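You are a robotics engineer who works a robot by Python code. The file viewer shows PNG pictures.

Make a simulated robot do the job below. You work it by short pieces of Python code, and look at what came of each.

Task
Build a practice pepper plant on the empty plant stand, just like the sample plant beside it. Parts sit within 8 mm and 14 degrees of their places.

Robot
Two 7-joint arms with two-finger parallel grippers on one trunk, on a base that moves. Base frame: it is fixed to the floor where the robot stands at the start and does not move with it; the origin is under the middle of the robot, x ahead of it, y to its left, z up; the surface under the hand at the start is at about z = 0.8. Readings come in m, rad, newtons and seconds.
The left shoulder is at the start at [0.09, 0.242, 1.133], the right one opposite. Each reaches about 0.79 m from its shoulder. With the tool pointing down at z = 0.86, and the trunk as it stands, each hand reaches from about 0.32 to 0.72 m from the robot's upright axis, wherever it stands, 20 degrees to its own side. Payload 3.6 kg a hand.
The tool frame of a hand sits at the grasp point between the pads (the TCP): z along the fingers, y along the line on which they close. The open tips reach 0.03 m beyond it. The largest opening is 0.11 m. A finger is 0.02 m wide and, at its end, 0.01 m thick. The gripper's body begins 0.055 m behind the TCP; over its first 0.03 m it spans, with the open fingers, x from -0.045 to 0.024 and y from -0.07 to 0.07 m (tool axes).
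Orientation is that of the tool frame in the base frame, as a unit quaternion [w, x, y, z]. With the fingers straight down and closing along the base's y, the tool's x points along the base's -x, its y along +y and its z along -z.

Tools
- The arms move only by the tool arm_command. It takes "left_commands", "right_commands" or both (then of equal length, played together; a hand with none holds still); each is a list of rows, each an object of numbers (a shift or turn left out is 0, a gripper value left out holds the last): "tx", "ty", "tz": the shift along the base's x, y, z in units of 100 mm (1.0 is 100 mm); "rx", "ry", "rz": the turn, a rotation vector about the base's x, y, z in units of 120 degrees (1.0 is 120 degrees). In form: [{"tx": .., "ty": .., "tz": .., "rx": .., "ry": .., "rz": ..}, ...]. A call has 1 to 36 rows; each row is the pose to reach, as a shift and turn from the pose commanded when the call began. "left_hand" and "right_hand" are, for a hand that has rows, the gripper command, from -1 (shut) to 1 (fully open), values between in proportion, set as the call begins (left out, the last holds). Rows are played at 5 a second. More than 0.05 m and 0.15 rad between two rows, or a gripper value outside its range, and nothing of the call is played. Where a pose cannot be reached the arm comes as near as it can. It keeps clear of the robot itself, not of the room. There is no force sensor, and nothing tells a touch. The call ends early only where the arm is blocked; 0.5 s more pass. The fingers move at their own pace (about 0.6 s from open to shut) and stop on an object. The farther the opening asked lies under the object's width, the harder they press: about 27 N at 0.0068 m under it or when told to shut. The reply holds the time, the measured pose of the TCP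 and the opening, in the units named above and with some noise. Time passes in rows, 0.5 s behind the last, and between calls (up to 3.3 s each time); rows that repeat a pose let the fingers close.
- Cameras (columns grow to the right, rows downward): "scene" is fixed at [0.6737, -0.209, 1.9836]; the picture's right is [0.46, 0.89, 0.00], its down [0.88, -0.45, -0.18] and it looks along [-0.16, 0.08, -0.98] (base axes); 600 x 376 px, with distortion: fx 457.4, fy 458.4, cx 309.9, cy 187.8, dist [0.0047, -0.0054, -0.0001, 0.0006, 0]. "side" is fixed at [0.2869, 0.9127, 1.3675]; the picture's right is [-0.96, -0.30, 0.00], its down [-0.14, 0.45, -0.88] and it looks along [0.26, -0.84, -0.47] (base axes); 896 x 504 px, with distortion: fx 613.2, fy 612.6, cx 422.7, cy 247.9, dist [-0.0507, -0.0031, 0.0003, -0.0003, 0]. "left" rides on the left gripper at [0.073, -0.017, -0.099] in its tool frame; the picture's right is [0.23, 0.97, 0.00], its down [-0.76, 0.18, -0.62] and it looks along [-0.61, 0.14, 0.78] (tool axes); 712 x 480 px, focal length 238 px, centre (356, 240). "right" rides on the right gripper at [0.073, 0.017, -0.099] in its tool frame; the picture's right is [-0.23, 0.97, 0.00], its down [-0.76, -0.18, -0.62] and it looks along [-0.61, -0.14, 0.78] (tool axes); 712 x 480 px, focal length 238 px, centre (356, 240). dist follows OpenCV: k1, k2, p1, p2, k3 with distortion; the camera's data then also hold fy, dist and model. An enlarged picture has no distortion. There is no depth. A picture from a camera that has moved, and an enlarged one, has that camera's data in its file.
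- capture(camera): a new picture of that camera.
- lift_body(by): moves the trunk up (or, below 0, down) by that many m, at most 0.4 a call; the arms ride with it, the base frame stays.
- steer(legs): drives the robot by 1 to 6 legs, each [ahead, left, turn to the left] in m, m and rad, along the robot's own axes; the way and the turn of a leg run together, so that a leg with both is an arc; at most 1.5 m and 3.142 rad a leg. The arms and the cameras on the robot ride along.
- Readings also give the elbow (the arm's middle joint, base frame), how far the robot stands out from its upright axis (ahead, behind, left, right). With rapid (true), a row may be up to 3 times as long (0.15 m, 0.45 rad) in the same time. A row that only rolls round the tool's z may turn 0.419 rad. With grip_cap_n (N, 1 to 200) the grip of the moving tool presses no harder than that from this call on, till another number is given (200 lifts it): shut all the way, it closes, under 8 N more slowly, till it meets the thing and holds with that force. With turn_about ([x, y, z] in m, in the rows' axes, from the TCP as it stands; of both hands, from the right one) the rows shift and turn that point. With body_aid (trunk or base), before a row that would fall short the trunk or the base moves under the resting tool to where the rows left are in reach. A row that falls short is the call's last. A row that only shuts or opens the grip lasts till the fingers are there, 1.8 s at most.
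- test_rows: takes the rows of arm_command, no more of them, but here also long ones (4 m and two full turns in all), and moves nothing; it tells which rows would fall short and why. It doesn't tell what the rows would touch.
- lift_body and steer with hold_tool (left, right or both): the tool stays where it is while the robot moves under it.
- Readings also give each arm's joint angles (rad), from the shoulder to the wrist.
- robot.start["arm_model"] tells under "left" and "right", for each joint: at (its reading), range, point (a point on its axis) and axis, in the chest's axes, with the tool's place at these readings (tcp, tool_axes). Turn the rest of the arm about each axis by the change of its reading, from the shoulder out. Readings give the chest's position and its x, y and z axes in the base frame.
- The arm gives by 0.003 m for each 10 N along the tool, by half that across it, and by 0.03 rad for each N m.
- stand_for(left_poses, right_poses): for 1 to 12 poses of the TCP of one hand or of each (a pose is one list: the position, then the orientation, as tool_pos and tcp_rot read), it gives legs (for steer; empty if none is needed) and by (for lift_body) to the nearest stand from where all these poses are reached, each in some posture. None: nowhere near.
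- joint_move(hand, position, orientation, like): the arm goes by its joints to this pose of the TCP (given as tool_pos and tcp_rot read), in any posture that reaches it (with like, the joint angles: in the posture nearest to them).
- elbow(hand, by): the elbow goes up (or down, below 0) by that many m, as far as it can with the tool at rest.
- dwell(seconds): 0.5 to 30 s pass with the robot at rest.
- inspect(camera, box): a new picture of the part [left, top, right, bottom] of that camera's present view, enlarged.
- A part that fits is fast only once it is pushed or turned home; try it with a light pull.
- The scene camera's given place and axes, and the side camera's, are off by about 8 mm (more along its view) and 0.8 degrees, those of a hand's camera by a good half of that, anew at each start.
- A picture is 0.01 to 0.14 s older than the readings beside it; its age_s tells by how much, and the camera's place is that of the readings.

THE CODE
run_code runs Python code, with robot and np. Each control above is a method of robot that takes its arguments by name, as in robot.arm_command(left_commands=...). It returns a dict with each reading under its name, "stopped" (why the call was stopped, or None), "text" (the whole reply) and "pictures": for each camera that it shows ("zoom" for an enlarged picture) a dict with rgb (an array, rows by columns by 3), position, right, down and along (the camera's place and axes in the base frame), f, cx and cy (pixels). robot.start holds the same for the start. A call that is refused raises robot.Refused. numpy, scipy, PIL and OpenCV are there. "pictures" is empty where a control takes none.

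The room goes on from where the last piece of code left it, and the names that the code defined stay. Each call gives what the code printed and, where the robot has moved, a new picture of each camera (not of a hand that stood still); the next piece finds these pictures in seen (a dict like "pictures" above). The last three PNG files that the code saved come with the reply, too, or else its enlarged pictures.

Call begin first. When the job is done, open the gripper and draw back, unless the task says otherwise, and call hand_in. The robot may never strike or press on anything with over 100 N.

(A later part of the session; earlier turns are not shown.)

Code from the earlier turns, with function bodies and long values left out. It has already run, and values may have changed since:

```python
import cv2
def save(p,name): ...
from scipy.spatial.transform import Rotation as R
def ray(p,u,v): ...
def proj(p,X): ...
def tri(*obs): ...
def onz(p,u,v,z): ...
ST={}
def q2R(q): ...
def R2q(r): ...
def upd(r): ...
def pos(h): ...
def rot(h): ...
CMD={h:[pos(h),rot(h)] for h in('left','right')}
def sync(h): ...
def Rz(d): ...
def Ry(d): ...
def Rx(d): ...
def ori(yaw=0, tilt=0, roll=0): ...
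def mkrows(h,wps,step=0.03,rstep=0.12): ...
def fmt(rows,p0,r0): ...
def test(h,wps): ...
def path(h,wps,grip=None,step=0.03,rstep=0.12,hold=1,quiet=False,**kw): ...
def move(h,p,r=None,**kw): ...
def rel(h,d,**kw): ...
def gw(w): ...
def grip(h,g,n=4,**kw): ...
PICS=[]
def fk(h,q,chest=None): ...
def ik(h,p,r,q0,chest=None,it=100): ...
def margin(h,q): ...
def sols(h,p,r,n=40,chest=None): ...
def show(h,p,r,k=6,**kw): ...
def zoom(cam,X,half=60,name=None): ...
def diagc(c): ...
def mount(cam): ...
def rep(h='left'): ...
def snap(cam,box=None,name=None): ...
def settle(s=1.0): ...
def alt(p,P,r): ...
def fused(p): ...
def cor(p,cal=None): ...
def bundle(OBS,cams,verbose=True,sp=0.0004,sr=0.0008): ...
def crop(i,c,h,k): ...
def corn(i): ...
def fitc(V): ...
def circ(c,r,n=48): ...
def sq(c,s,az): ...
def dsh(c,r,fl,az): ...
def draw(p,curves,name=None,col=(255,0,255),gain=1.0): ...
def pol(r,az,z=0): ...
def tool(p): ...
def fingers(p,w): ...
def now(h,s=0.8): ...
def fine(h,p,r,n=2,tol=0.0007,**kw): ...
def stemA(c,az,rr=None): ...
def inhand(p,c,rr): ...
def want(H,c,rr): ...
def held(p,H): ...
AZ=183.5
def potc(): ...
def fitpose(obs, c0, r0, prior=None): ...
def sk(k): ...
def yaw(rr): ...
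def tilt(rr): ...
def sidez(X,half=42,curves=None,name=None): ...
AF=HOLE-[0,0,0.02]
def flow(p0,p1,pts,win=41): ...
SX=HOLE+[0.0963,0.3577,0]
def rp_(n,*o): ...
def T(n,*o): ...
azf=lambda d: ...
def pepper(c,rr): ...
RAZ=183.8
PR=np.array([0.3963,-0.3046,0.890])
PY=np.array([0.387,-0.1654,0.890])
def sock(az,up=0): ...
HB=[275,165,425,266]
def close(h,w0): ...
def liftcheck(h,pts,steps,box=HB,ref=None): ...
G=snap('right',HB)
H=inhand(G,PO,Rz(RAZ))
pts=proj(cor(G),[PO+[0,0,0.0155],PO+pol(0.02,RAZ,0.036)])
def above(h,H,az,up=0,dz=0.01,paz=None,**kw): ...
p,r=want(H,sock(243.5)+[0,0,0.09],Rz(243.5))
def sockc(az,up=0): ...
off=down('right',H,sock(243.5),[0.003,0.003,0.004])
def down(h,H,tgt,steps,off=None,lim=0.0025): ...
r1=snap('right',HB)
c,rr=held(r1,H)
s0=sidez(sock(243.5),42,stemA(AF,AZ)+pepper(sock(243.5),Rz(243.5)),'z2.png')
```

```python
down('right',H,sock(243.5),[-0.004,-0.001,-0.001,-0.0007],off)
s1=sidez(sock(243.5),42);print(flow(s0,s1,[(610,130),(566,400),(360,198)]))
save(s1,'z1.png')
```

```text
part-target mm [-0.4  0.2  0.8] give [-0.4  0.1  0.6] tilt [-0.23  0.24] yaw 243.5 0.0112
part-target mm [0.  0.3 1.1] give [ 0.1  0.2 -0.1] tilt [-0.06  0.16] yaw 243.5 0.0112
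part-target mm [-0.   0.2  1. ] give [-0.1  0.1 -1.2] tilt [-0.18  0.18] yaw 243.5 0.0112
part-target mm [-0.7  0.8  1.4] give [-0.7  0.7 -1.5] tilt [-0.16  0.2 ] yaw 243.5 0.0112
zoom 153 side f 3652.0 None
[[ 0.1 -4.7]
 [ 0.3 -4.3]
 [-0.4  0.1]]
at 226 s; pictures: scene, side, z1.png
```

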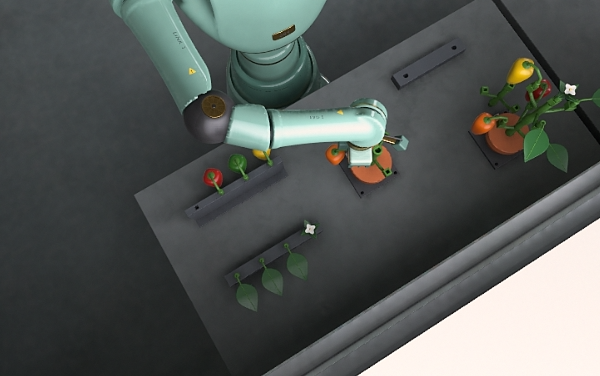

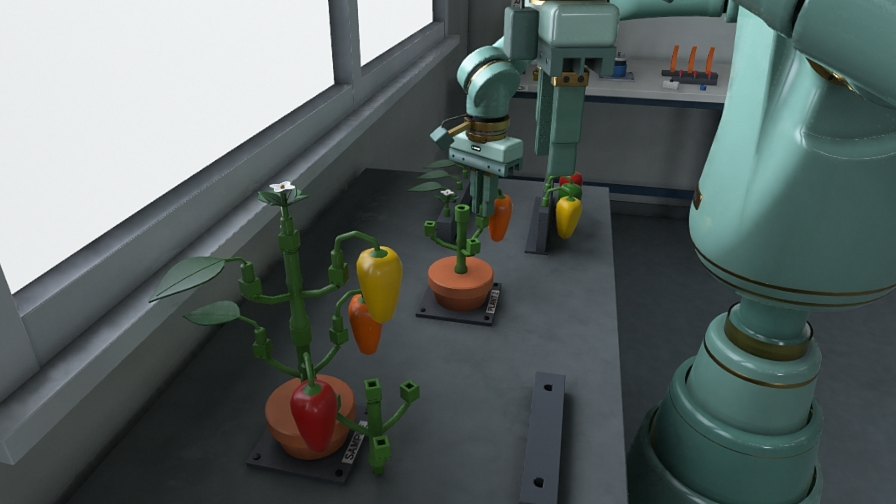

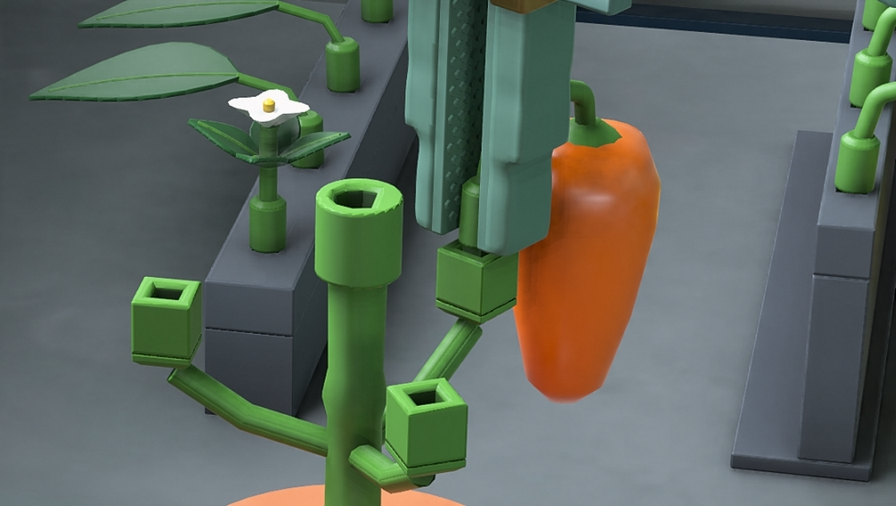

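```python
def box_at(cam,X,half):
    p=snap(cam);PICS.pop();c=proj(cor(p),X)[0];Hh,W=p['rgb'].shape[:2];hw=half*W/Hh
    return [c[0]-hw,c[1]-half,c[0]+hw,c[1]+half]
def trace(h,steps,box,ref,pts,scale=3.3,cam='side'):
    for dz in steps:
        rel(h,[0,0,dz*0.001],step=0.002,quiet=True);P,r=now(h,0.5);s=snap(cam,box);PICS.pop()
        g=lambda p:cv2.cvtColor(p['rgb'],cv2.COLOR_RGB2GRAY);a=np.array(pts,np.float32)
        f=cv2.calcOpticalFlowPyrLK(g(ref),g(s),a,None,winSize=(41,41),maxLevel=4)[0]-a
        print('cmd %.1f meas %.1f'%(CMD[h][0][2]*1000,P[2]*1000),'up mm',(-f[:,1]/scale).round(2),'right',(f[:,0]/scale).round(2))
    return s
p=PICS[150];c=proj(p,sock(243.5))[0];SB2=[c[0]-42*896/504,c[1]-42,c[0]+42*896/504,c[1]+42]
tp=[(610,130),(566,400),(425,232),(360,198)]
s=trace('right',[0,-1,-1,-1,-1,-1,-1,-1,-1,-1,-1],SB2,s0,tp);save(s,'z1.png')
```

```text
cmd 976.9 meas 975.9 up mm [ 1.58  1.45  1.45 -0.04] right [ 0.05  0.17  0.03 -0.12]
cmd 975.9 meas 975.8 up mm [ 1.44  1.33  1.35 -0.03] right [ 0.09  0.11  0.03 -0.1 ]
cmd 974.9 meas 975.2 up mm [ 0.68  0.6   0.57 -0.04] right [ 0.01 -0.02 -0.02 -0.09]
cmd 973.9 meas 974.3 up mm [ 0.15  0.14  0.03 -0.02] right [-0.08  0.04 -0.05 -0.07]
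cmd 972.9 meas 974.6 up mm [ 0.23  0.28 -0.04 -0.03] right [-0.09  0.1  -0.11 -0.07]
cmd 971.9 meas 974.6 up mm [ 0.16  0.2  -0.04 -0.02] right [-0.05  0.04 -0.05 -0.04]
cmd 970.9 meas 974.1 up mm [ 0.17  0.15 -0.08 -0.  ] right [-0.17  0.06 -0.09 -0.05]
cmd 969.9 meas 974.2 up mm [ 0.18  0.16 -0.09  0.01] right [-0.19  0.07 -0.11 -0.04]
cmd 968.9 meas 974.2 up mm [ 0.21  0.23 -0.1   0.01] right [-0.21  0.13 -0.13 -0.03]
cmd 967.9 meas 974.2 up mm [ 0.49  0.52 -0.19  0.01] right [-0.37  0.29 -0.23 -0.02]
cmd 966.9 meas 974.1 up mm [ 0.63  0.67 -0.26  0.02] right [-0.46  0.36 -0.3  -0.03]
at 237 s; pictures: scene, side, z1.png
```

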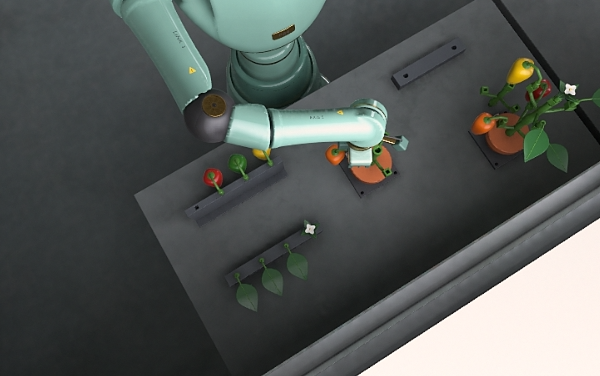

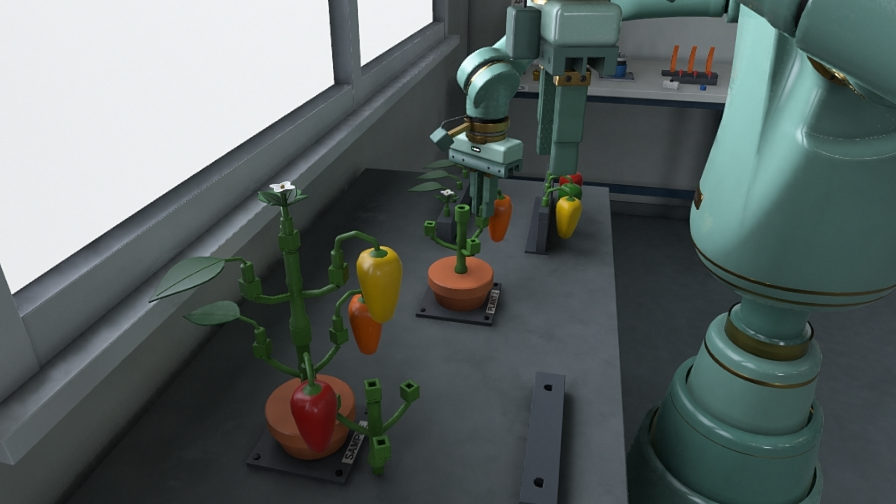

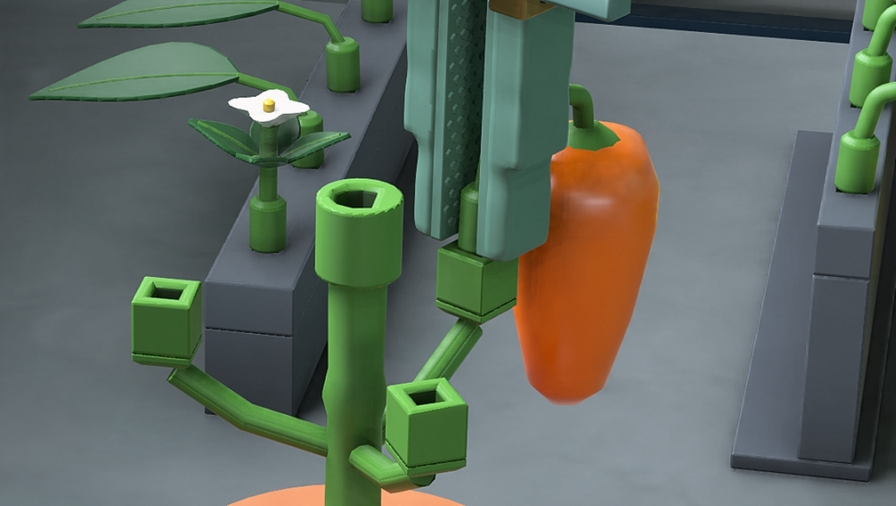

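```python
s=trace('right',[3,3,1,1,1,1,1,1],SB2,s0,tp);save(s,'z1.png')
```

```text
cmd 969.9 meas 974.1 up mm [ 0.73  0.76 -0.25  0.  ] right [-0.55  0.44 -0.36 -0.05]
cmd 972.9 meas 974.1 up mm [ 0.82  0.82 -0.19 -0.02] right [-0.58  0.4  -0.4  -0.09]
cmd 973.9 meas 973.8 up mm [ 0.87  0.86 -0.17 -0.02] right [-0.64  0.45 -0.43 -0.13]
cmd 974.9 meas 975.3 up mm [ 1.41  1.39  0.35 -0.02] right [-0.84  0.31 -0.64 -0.14]
cmd 975.9 meas 975.6 up mm [ 1.74  1.7   0.67 -0.03] right [-0.48  0.55 -0.34 -0.13]
cmd 976.9 meas 976.0 up mm [ 1.93  1.91  0.82 -0.04] right [-0.44  0.53 -0.27 -0.12]
cmd 977.9 meas 977.1 up mm [ 3.08  2.99  1.99 -0.04] right [-0.38  0.51 -0.21 -0.12]
cmd 978.9 meas 978.9 up mm [ 4.15  4.01  3.09 -0.04] right [-0.3   0.57 -0.17 -0.12]
at 245 s; pictures: scene, right, side, z1.png
```

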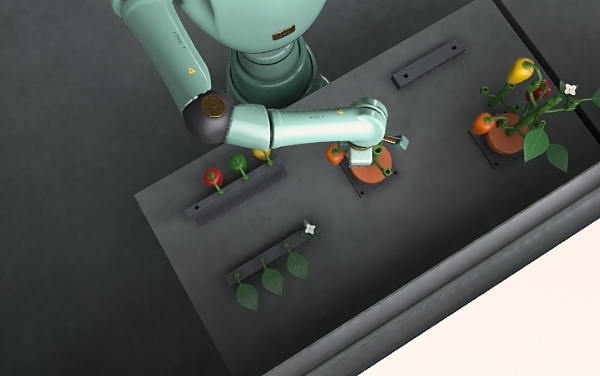

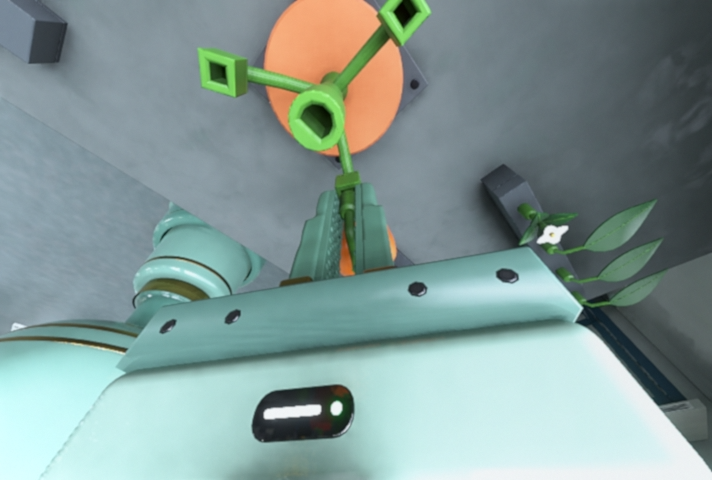

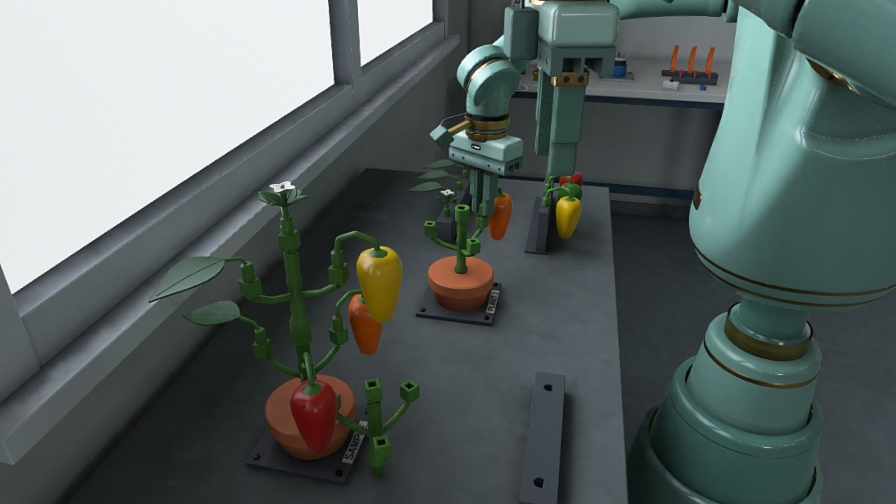

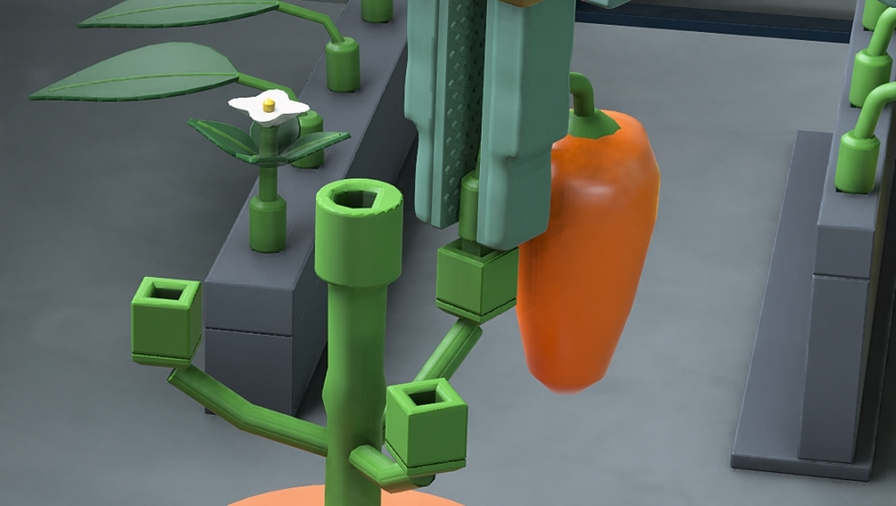

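```python
path('left',[([0.33,0.30,1.12],ori(-10,0)),([0.35,0.12,1.0],ori(-35,25))],grip=1);settle()
zl=zoom('left',sock(243.5)+pol(0.02,243.5,0),55);
zs=snap('side',SB2);print(zs['id'])
P,r=now('right',0);c=P+r.apply(H[0]);rr=r*H[1];print(c-sock(243.5))
draw(cor(zl),pepper(c,rr)+sockc(243.5),'z1.png');save(zs,'z2.png')
zz=snap('side',[325,220,425,300],'z3.png');print(zz['id'])
```

```text
left at [0.3493 0.1191 0.9997] err mm [-0.7 -0.9 -0.3] deg [-0.2   0.11  0.01] w 0.1099
zoom 155 left f 1036.7 None
156
[-0.0006  0.0006  0.0051]
157
at 250 s; pictures: scene, left, side, z1.png, z2.png, z3.png
```

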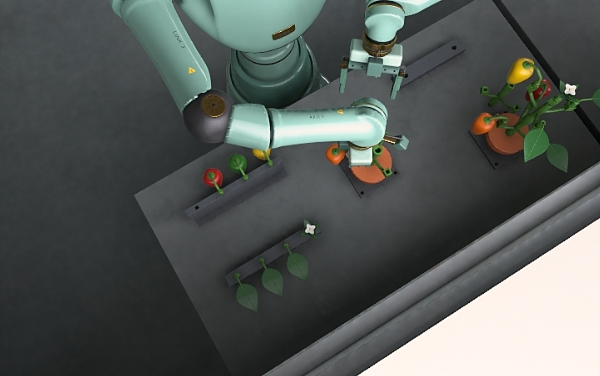

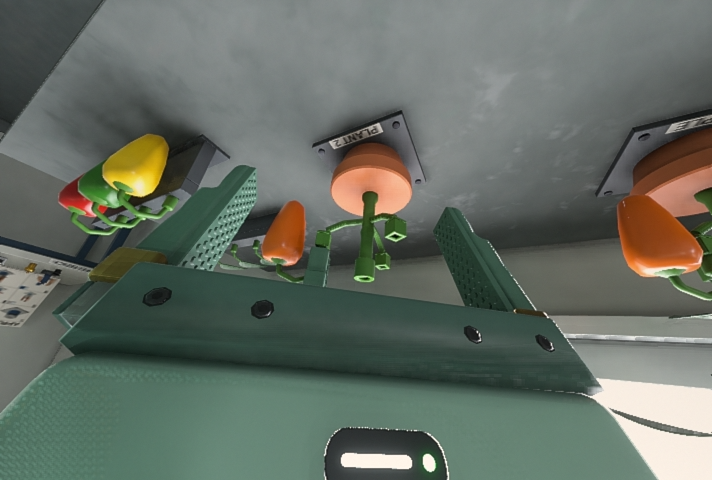

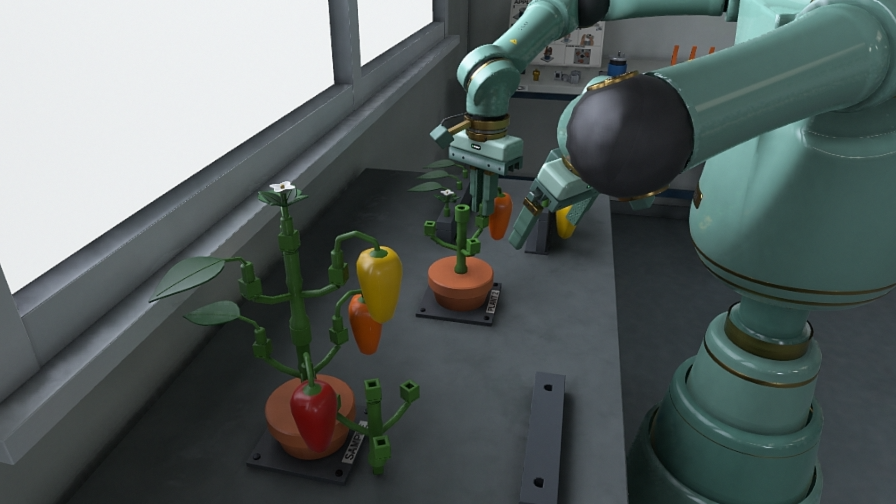

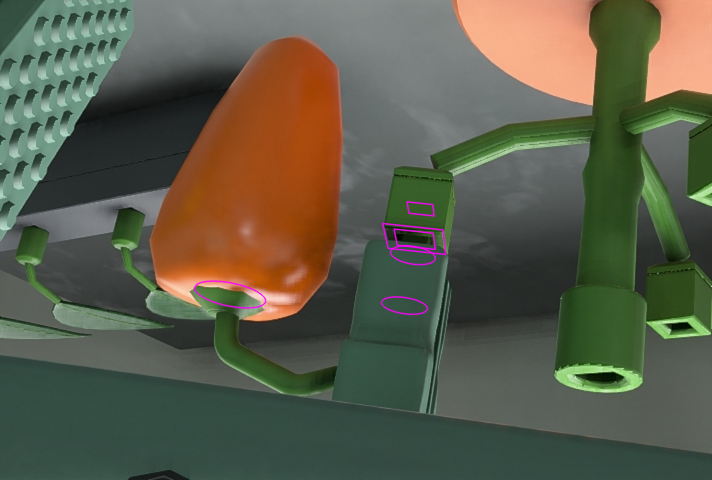

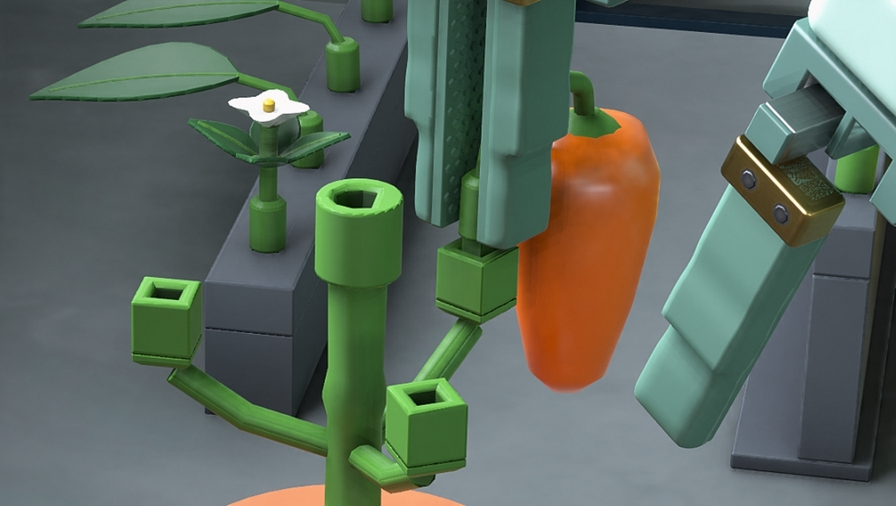

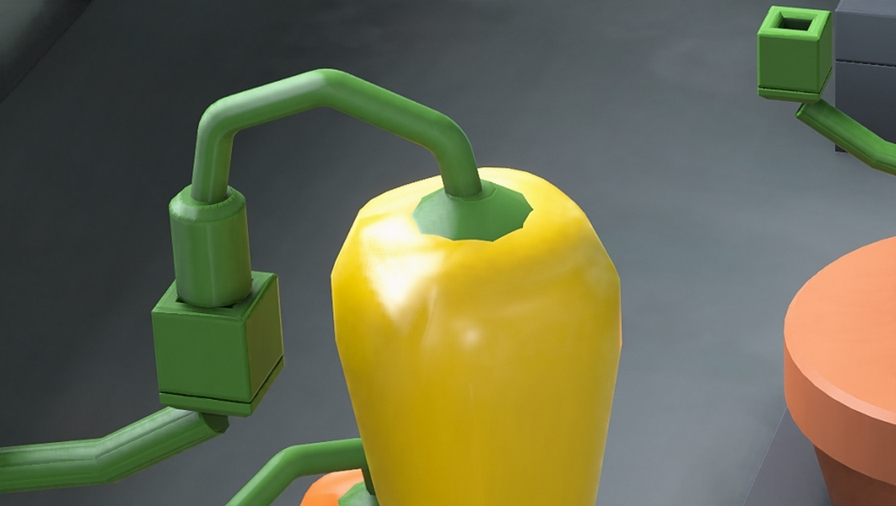

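```python
def inplane(p,uv,o,az):
    n=pol(1,az+90);a,d=ray(p,*uv);X=a+d*((o-a)@n)/(d@n);return np.array([(X-o)@pol(1,az),(X-o)[2]])*1000
oy=SX+pol(0.052,183.5,0.0823+0.1153)
ps=cor(PICS[157])
S_={k:inplane(ps,uv,oy,183.5) for k,uv in dict(socktop=diagc([(152,310),(242,321),(278,275),(192,265)]),sleevetop=(208,200),b1=(218,112),apex=(326,86),b2=(450,135),base=(463,190),cal=(472,212)).items()}
for k,v in S_.items(): print(k,v.round(1),(v-S_['socktop']).round(1))
pl=cor(PICS[155]);o=sock(243.5)
L_={k:inplane(pl,uv,o,243.5) for k,uv in dict(socktop=(415,239),apex=(298,386),b2=(228,352),base=(228,315),cal=(228,301)).items()}
for k,v in L_.items(): print(k,v.round(1))
pr=cor(PICS[129])
for k,uv in dict(sleevebot=(299,277),sleevetop=(303,247),b1=(316,219),apex=(360,206),b2=(401,225),base=(404,246),cal=(405,252)).items(): print('rack',k,inplane(pr,uv,PY,183.8).round(1))
zz=snap('side',[325,270,425,350],'z3.png');print(zz['id'])
```

```text
socktop [1.  0.2] [0. 0.]
sleevetop [ 1.  17.3] [-0.  17.2]
b1 [ 4.  33.7] [ 3.  33.5]
apex [22.6 40.4] [21.6 40.2]
b2 [42.8 34. ] [41.8 33.8]
base [44.5 24.3] [43.5 24.2]
cal [45.8 20.5] [44.8 20.4]
socktop [-0.1  0. ]
apex [22.7 43.7]
b2 [42.  36.8]
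base [44.3 27. ]
cal [45.1 23.2]
rack sleevebot [-0.5  0.9]
rack sleevetop [ 0.  15.8]
rack b1 [ 4.6 29.9]
rack apex [23.3 37.8]
rack b2 [42.  30.3]
rack base [44.3 20.3]
rack cal [45.  17.4]
158
at 250 s; pictures: z3.png
```

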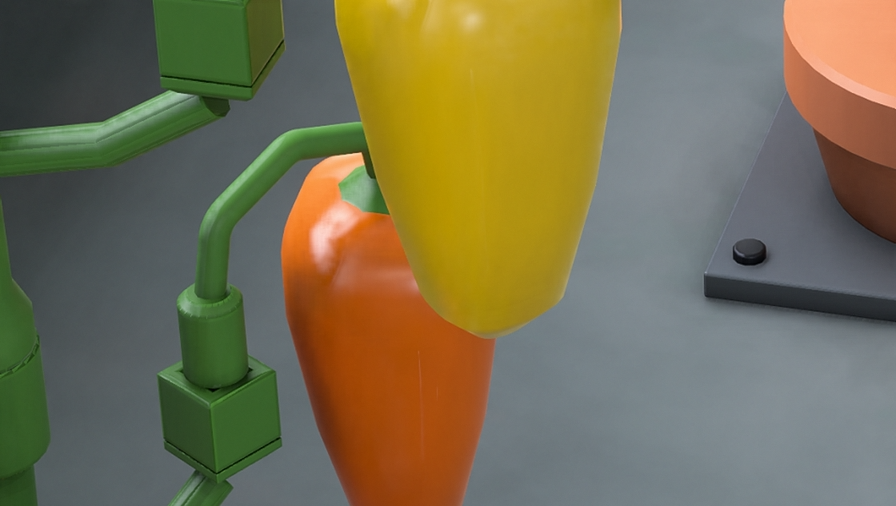

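```python
def pivot(h,c,rv_deg,**kw):
    d=R.from_rotvec(np.radians(rv_deg));p,r=CMD[h]
    return move(h,c+d.apply(p-c),d*r,**kw)
P,r=now('right',0);c=P+r.apply(H[0])
ax=np.cross(pol(1,243.5),[0,0,1]);print(ax)   # turning about +ax raises the outer end
pivot('right',c,ax*1.6)
s=trace('right',[0,-2,-2,-1,-1,-1,-1,-1,4,1,1,1,1,1],SB2,s0,tp);save(s,'z1.png')
```

```text
[-0.8949  0.4462  0.    ]
right at [0.4701 0.021  0.979 ] err mm [-0.4 -0.3  0.1] deg [-0.13 -0.37 -0.05] w 0.0112
cmd 978.9 meas 979.5 up mm [ 6.    6.13  3.41 -0.02] right [-0.71  1.5  -0.45 -0.09]
cmd 976.9 meas 977.7 up mm [ 4.64  4.82  2.14 -0.  ] right [-0.67  1.61 -0.38 -0.11]
cmd 974.9 meas 975.6 up mm [ 2.27  2.62 -0.25 -0.01] right [-0.96  1.16 -0.67 -0.11]
cmd 973.9 meas 975.1 up mm [ 2.13  2.47 -0.4  -0.  ] right [-1.24  0.96 -0.89 -0.11]
cmd 972.9 meas 974.4 up mm [ 2.05  2.41 -0.38  0.01] right [-1.17  0.94 -0.82 -0.07]
cmd 971.9 meas 974.5 up mm [ 2.12  2.49 -0.43 -0.  ] right [-1.13  0.96 -0.78 -0.06]
cmd 970.9 meas 975.0 up mm [ 2.1   2.47 -0.48  0.01] right [-1.21  1.09 -0.86 -0.06]
cmd 969.9 meas 975.0 up mm [ 1.95  2.34 -0.45  0.02] right [-1.07  0.99 -0.76 -0.02]
cmd 973.9 meas 975.2 up mm [ 2.06  2.4  -0.49 -0.01] right [-0.97  1.31 -0.55 -0.09]
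cmd 974.9 meas 975.1 up mm [ 2.52  2.84 -0.01 -0.  ] right [-0.84  1.4  -0.48 -0.11]
cmd 975.9 meas 975.3 up mm [2.57 2.88 0.06 0.  ] right [-0.96  1.34 -0.57 -0.11]
cmd 976.9 meas 977.3 up mm [ 4.16  4.4   1.59 -0.01] right [-1.28  1.01 -0.96 -0.12]
cmd 977.9 meas 977.9 up mm [ 5.39  5.54  2.79 -0.01] right [-0.96  1.35 -0.66 -0.12]
cmd 978.9 meas 979.7 up mm [ 6.47  6.57  3.88 -0.01] right [-1.22  1.07 -0.94 -0.12]
at 265 s; pictures: scene, side, z1.png
```

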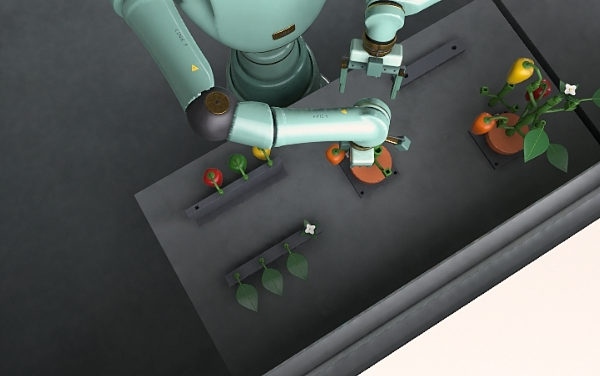

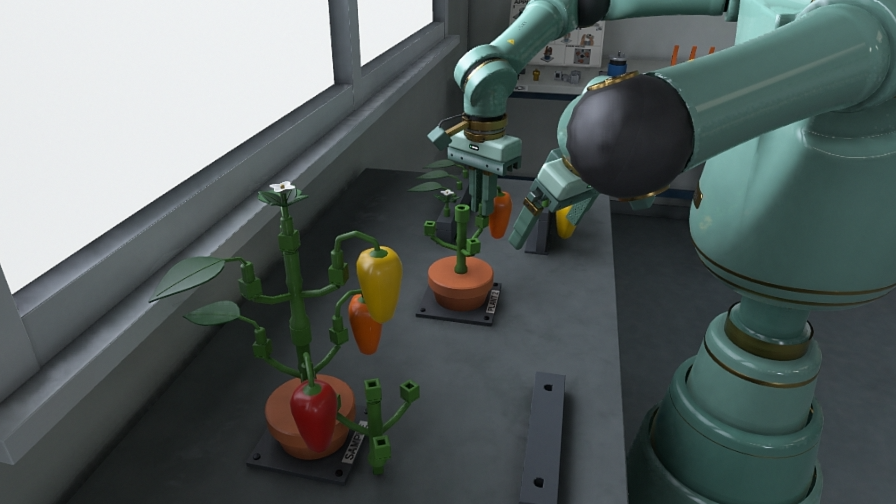

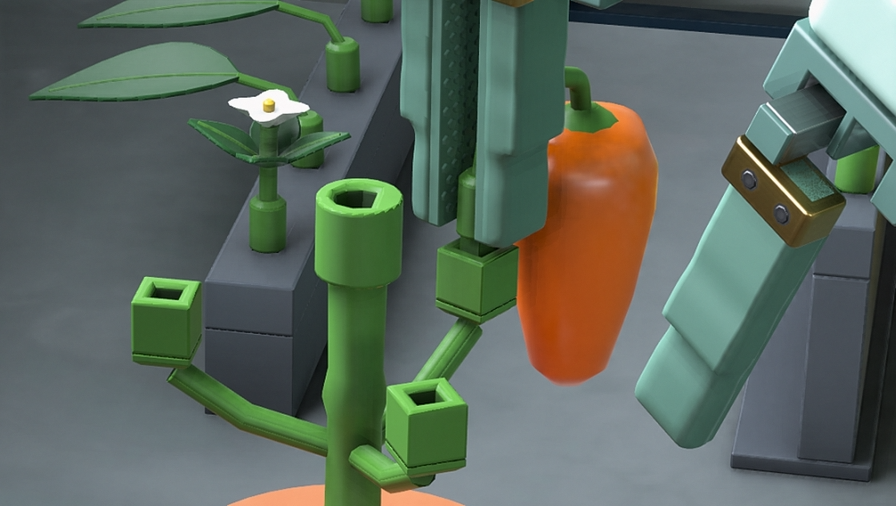

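```python
s=trace('right',[-4,-3,-2,-2,-1.5,-1.5],SB2,s0,tp);save(s,'z1.png')
s=trace('right',[6,4,1,1,1,1],SB2,s0,tp);save(s,'z2.png')
```

```text
cmd 974.9 meas 974.7 up mm [ 2.28  2.59 -0.22  0.  ] right [-1.32  0.91 -0.95 -0.12]
cmd 971.9 meas 974.6 up mm [ 2.16  2.54 -0.39  0.01] right [-1.23  0.96 -0.86 -0.06]
cmd 969.9 meas 974.4 up mm [ 2.11  2.49 -0.43  0.01] right [-1.18  0.99 -0.86 -0.04]
cmd 967.9 meas 974.5 up mm [ 2.07  2.47 -0.47  0.02] right [-1.22  1.   -0.89 -0.03]
cmd 966.4 meas 974.6 up mm [ 1.89  2.3  -0.47  0.02] right [-1.09  0.93 -0.78 -0.  ]
cmd 964.9 meas 974.8 up mm [ 1.95  2.3  -0.51  0.03] right [-1.15  1.09 -0.79 -0.01]
cmd 970.9 meas 974.7 up mm [ 2.03  2.35 -0.53  0.01] right [-1.18  1.12 -0.76 -0.04]
cmd 974.9 meas 975.7 up mm [ 2.27  2.6  -0.26 -0.01] right [-0.75  1.44 -0.36 -0.07]
cmd 975.9 meas 976.3 up mm [ 3.78  4.    1.01 -0.02] right [-0.87  1.6  -0.44 -0.09]
cmd 976.9 meas 976.8 up mm [ 3.97  4.16  1.28 -0.02] right [-0.69  1.65 -0.31 -0.07]
cmd 977.9 meas 978.4 up mm [ 5.22  5.4   2.5  -0.02] right [-0.78  1.66 -0.38 -0.1 ]
cmd 978.9 meas 978.4 up mm [ 5.28  5.48  2.55 -0.02] right [-0.81  1.61 -0.42 -0.09]
at 278 s; pictures: scene, side, z1.png, z2.png
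```

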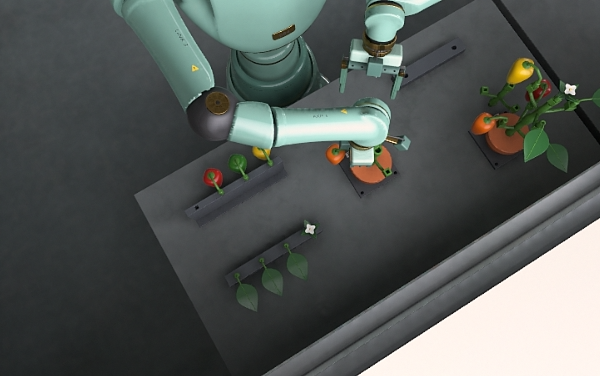

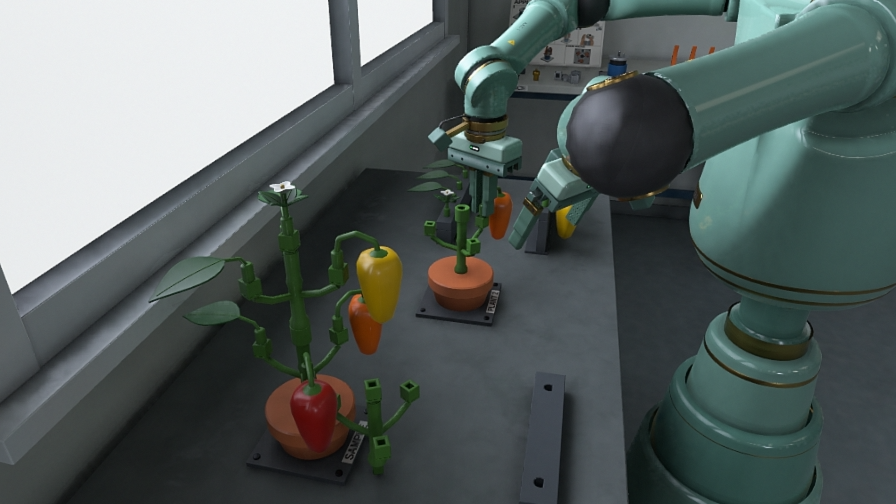

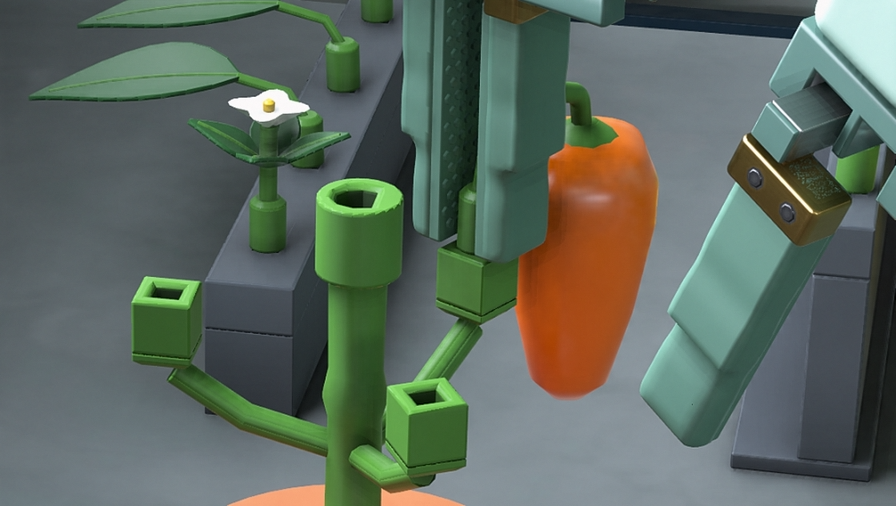

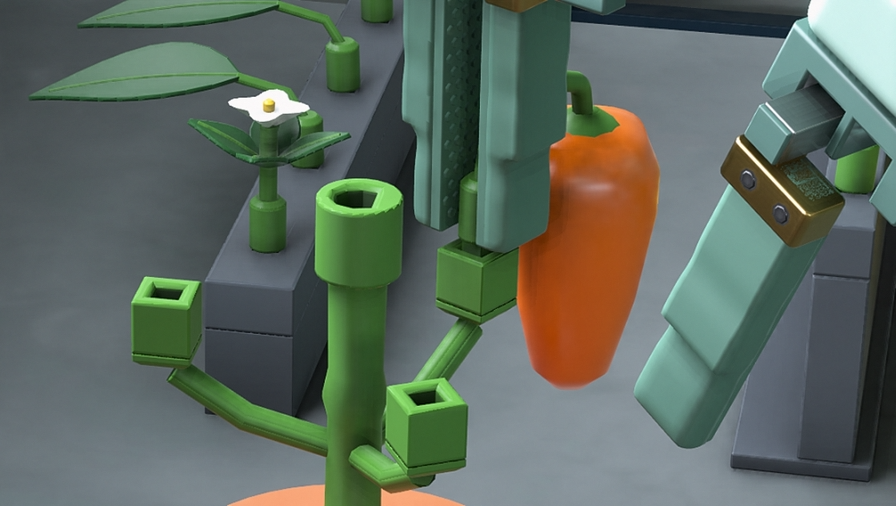

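```python
s=trace('right',[-4,-2],SB2,s0,tp)
grip('right',gw(0.03));rel('right',[0,0,0.012],step=0.004);rel('right',[0,0,0.07]);settle()
zl=zoom('left',sock(243.5)+pol(0.02,243.5,0),55);draw(cor(zl),pepper(sock(243.5),Rz(243.5))+sockc(243.5),'z1.png')
zs=snap('side',SB2,'z2.png');print(zs['id'],flow(s0,zs,tp))
```

```text
cmd 974.9 meas 974.7 up mm [ 2.11  2.49 -0.6  -0.02] right [-1.01  1.32 -0.57 -0.08]
cmd 972.9 meas 975.2 up mm [ 2.09  2.45 -0.65 -0.01] right [-1.05  1.34 -0.6  -0.06]
right at [0.4706 0.0231 0.9722] err mm [ 0.1  1.8 -0.7] deg [ 0.07  0.16 -0.06] w 0.03
right at [0.4699 0.0225 0.9847] err mm [-0.6  1.2 -0.2] deg [ 0.07  0.16 -0.06] w 0.03
right at [0.4697 0.0205 1.0552] err mm [-0.8 -0.8  0.3] deg [-0.09  0.2  -0.15] w 0.03
zoom 160 left f 1031.5 None
161 [[-118.4   33.3]
 [  -1.1   -0.6]
 [   8.3  -36.1]
 [  -0.4    0. ]]
at 285 s; pictures: scene, right, side, z1.png, z2.png
```

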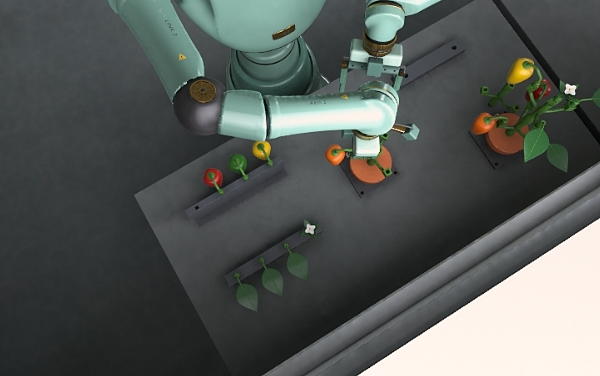

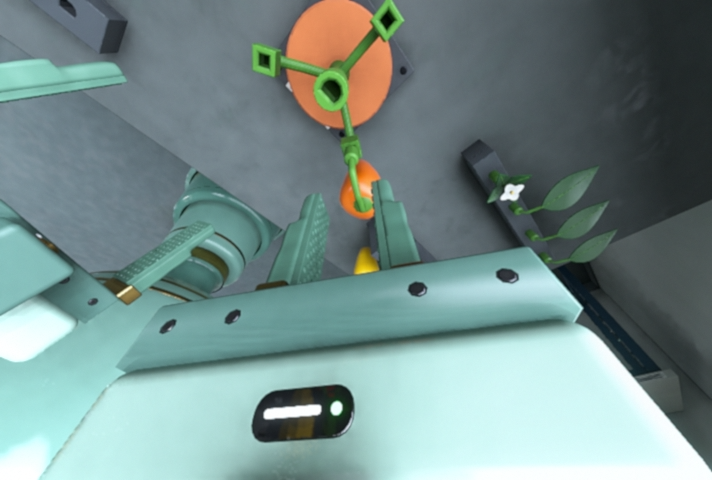

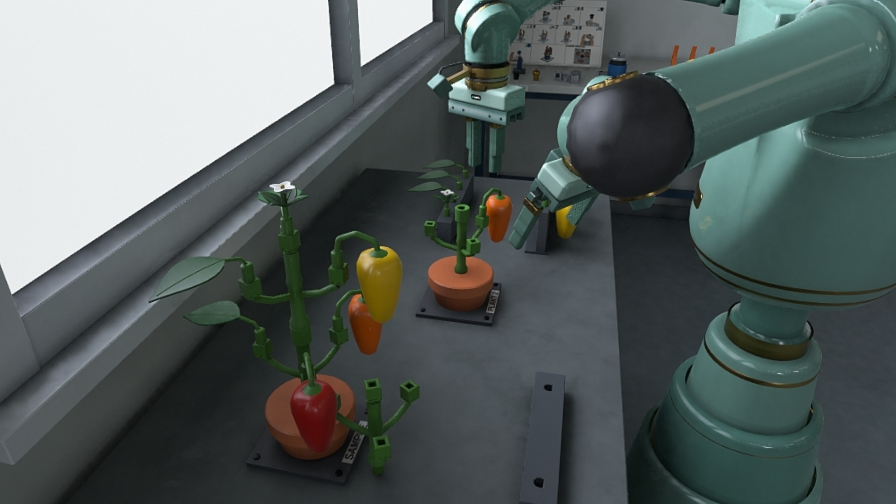

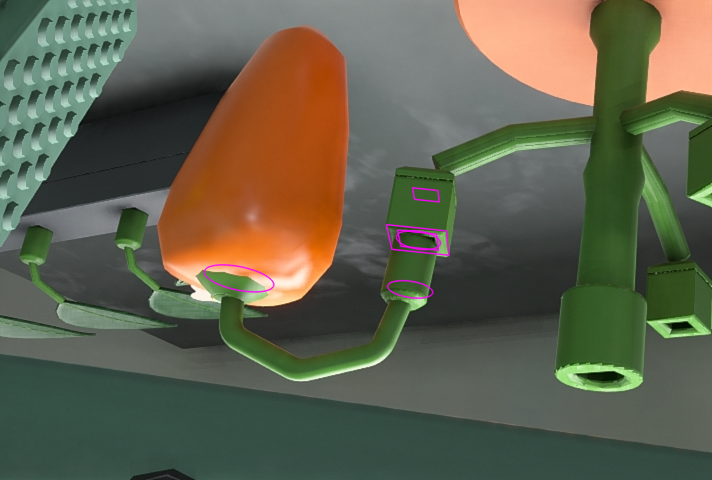

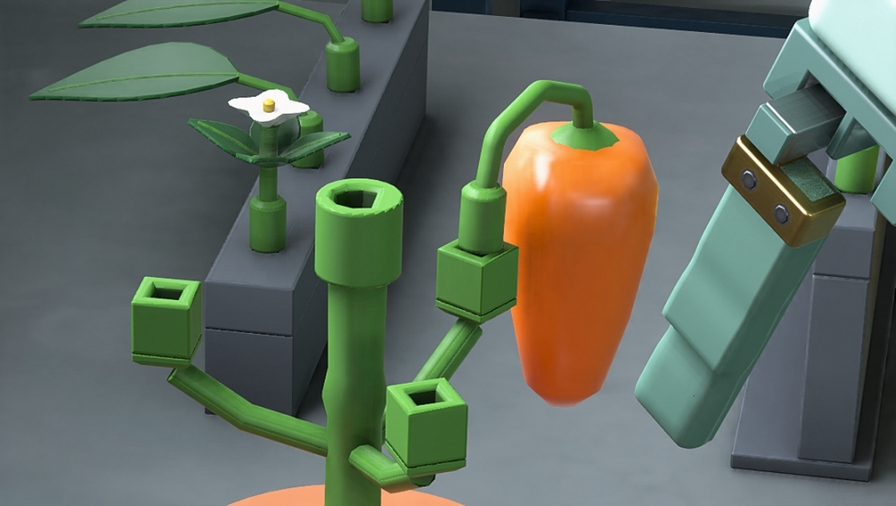

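```python
pl=cor(PICS[160])
for k,uv in dict(sleevetop=(403,299),apex=(301,369),b2=(232,336),base=(232,299),cal=(231,283)).items(): print(k,inplane(pl,uv,sock(243.5),243.5).round(1))
path('left',[([0.33,0.22,1.05],ori(-25,15)),([0.30,0.33,1.15],ori(0,0))])
PL=0.013
def pepper(c,rr):
    cv=[circ([0,0,0],0.006),circ([0,0,0.0155],0.006),sq([0,0,-PL],0.007,0),circ([0.0448,0,0.0195],0.009),np.array([[0,0,0.017],[0.003,0,0.0335],[0.0216,0,0.0402],[0.0418,0,0.0338],[0.0435,0,0.0242]])]
    return [np.array(c)+rr.apply(v) for v in cv]
DR=Rz(RAZ)*Ry(2.8)
PRs=PR+pol(-0.0008,RAZ,-0.0008);PYs=PY+pol(-0.0008,RAZ,-0.0008)
path('right',[([0.45,-0.1,1.06],ori(220)),(PR+[0,0,0.10],ori(RAZ))],grip=gw(0.032))
fine('right',PR+[0,0,0.055],ori(RAZ),step=0.015,n=1)
z=zoom('right',PR+[-0.01,0,0.015],55);draw(cor(z),pepper(PRs,DR),'z1.png')
```

```text
sleevetop [ 1.3 17.5]
apex [24.  39.3]
b2 [43.2 32.5]
base [45.5 22.4]
cal [46.8 18. ]
left at [0.3003 0.3313 1.1519] err mm [0.3 1.3 1.9] deg [-0.57  0.    0.11] w 0.1099
right at [ 0.3976 -0.3058  0.9932] err mm [ 1.3 -1.2  3.2] deg [0.11 0.12 0.33] w 0.0319
right fine [ 0.3957 -0.3043  0.9459] err [-0.6  0.3  0.9] [ 0.03  0.08 -0.16]
zoom 163 right f 1036.7 None
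at 294 s; pictures: scene, right, left, side, z1.png
```

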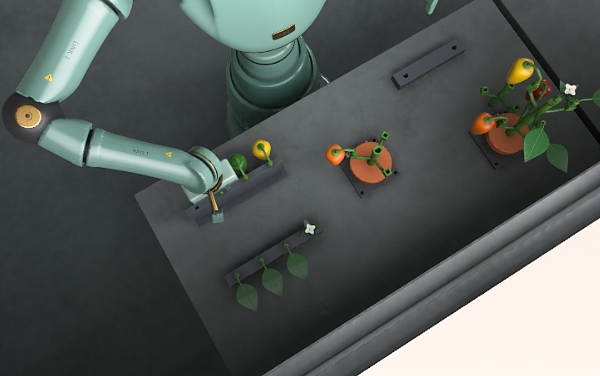

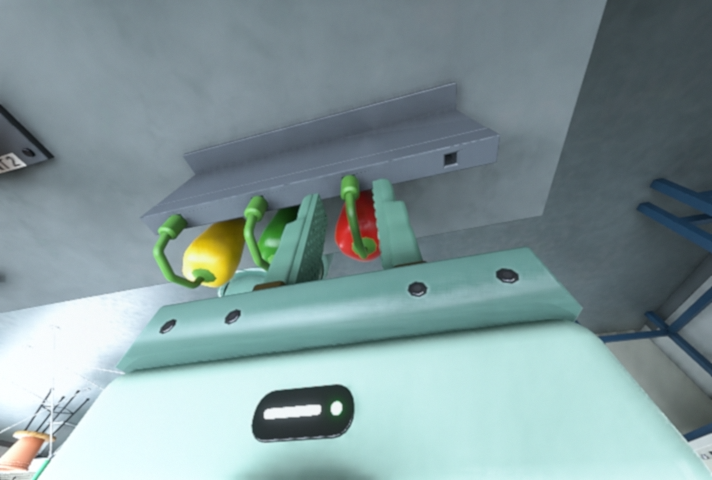

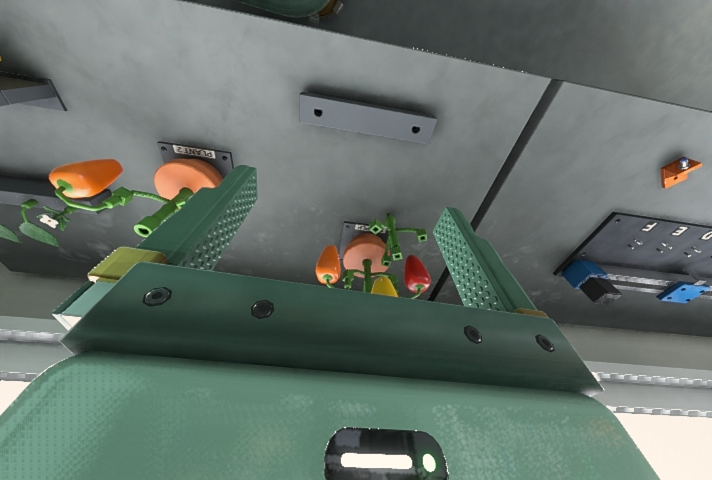

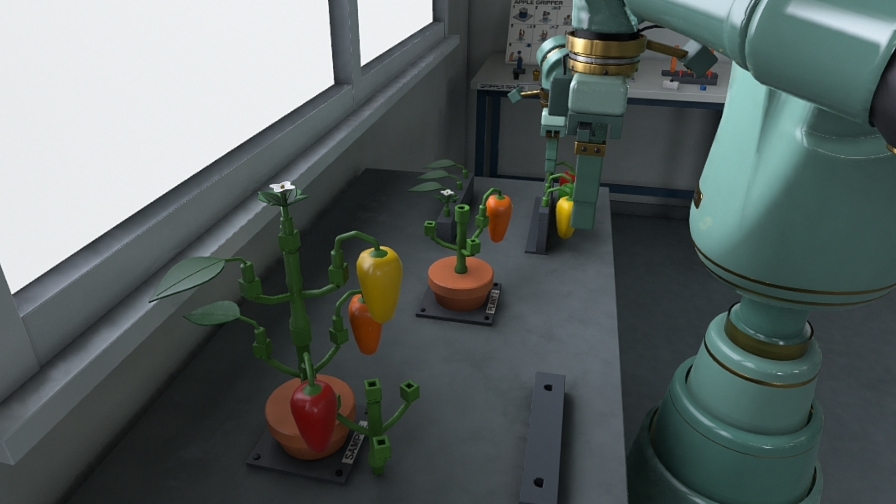

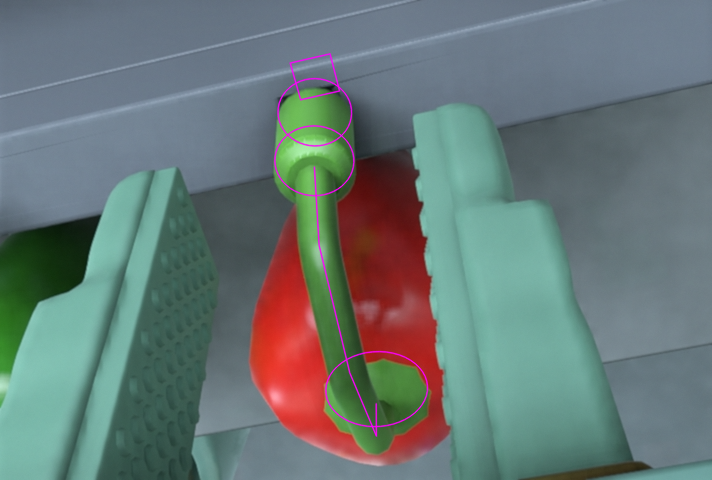

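```python
PRs=PR+pol(0.0,RAZ,-0.0004);PYs=PY+pol(0,RAZ,-0.0004)
fine('right',PR+[0,0,0.0328],ori(RAZ),step=0.008)
close('right',0.018)
G=snap('right',HB);draw(cor(G),pepper(PRs,DR),'z1.png');H=inhand(G,PRs,DR);print(H[0])
pts=proj(cor(G),[PRs+[0,0,0.0155]])
r1=liftcheck('right',pts,[0.004,0.006,0.012,0.05],ref=G)
p,r=want(H,sock(123.5)+[0,0,0.15],Rz(123.5))
wp=[([PR[0],PR[1],1.10],None),([0.43,-0.1,1.125],ori(160)),(p,r)]
test('right',wp+[want(H,sock(123.5),Rz(123.5))])
```

```text
right fine [ 0.396  -0.3048  0.9233] err [-0.3 -0.2  0.5] [ 0.    0.13 -0.14]
right at [ 0.3968 -0.3065  0.9233] err mm [ 0.5 -1.9  0.5] deg [-0.01  0.34 -0.13] w 0.0116
right at [ 0.3966 -0.3063  0.9233] err mm [ 0.3 -1.7  0.5] deg [-0.23 -0.12 -0.13] w 0.0111
[ 0.0004 -0.0009  0.0335]
cmd z 0.9268 lag mm [-0.1 -0.  -0.8] flow [ 0.1 -0.7] 0.0111
cmd z 0.9328 lag mm [ 0.4 -0.2 -0.8] flow [ 0. -0.] 0.0111
cmd z 0.9448 lag mm [ 0.6 -0.4 -0.4] flow [-0.  -0.2] 0.0111
cmd z 0.9948 lag mm [ 0.7  0.4 -0.6] flow [-0.   0.1] 0.0111
every row is in reach
at 307 s; pictures: scene, right, side, z1.png
```

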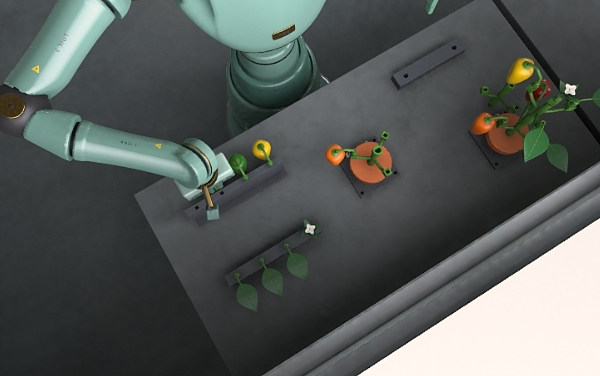

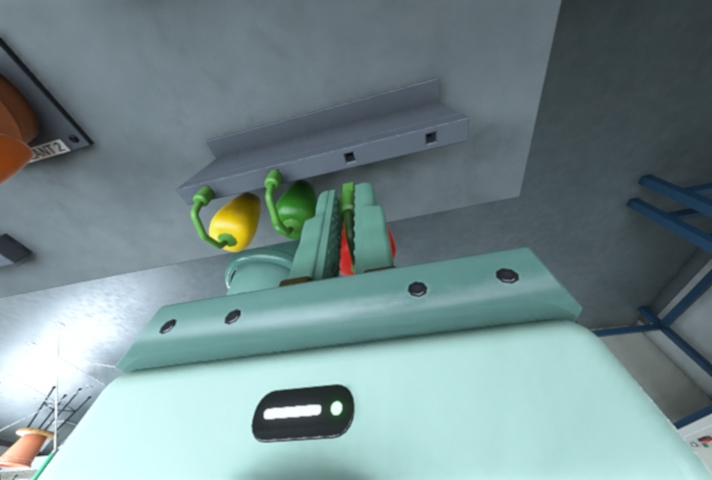

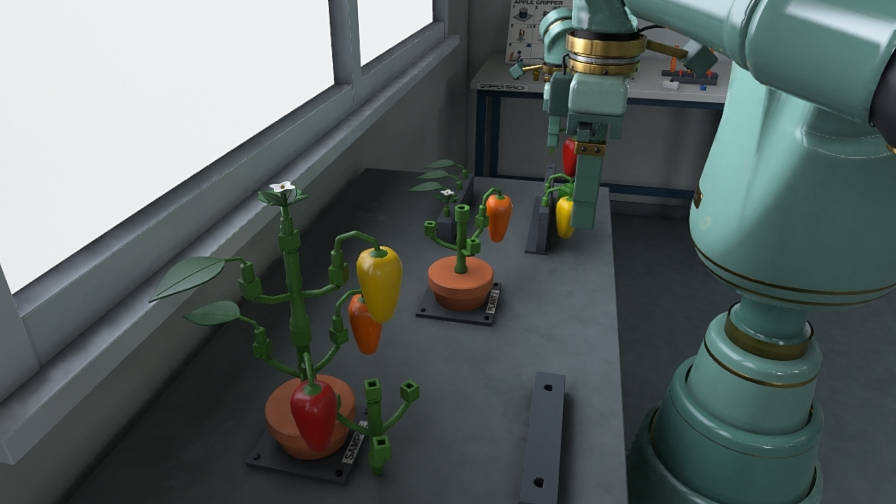

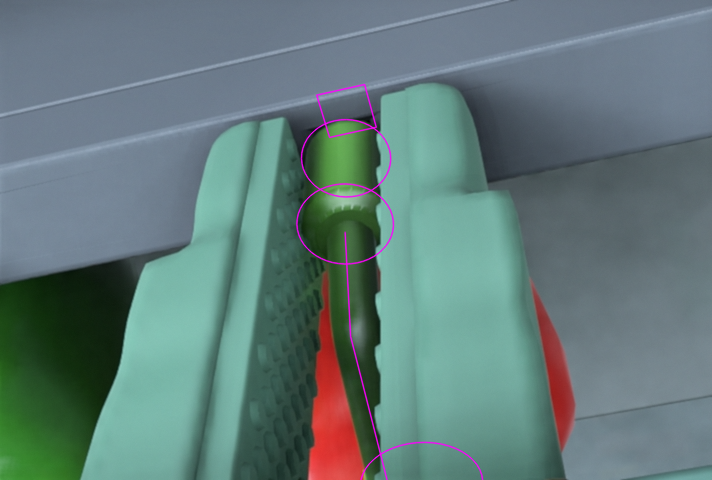

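```python
H[0][1]=-0.0002
path('right',wp)
above('right',H,123.5,dz=0.020,step=0.02)
r1=snap('right',HB);c,rr=held(r1,H);draw(cor(r1),pepper(c,rr)+sockc(123.5),'z1.png')
sidez(sock(123.5),42,pepper(c,rr)+sockc(123.5),'z2.png')
print(ST['right_elbow'],ST['right_joint angles'])
```

```text
right at [0.4629 0.1106 1.1244] err mm [-2.   1.1  0.1] deg [ 0.09 -0.    0.17] w 0.0111
right fine [0.465  0.11   0.9938] err [-0.5  0.2 -0.5] [-0.02 -0.    0.22]
zoom 171 side f 3677.9 None
[0.3371, -0.1512, 1.2283] [1.456, -0.201, -1.662, 0.981, -2.162, 1.681, 1.667]
at 314 s; pictures: scene, right, side, z1.png, z2.png
```

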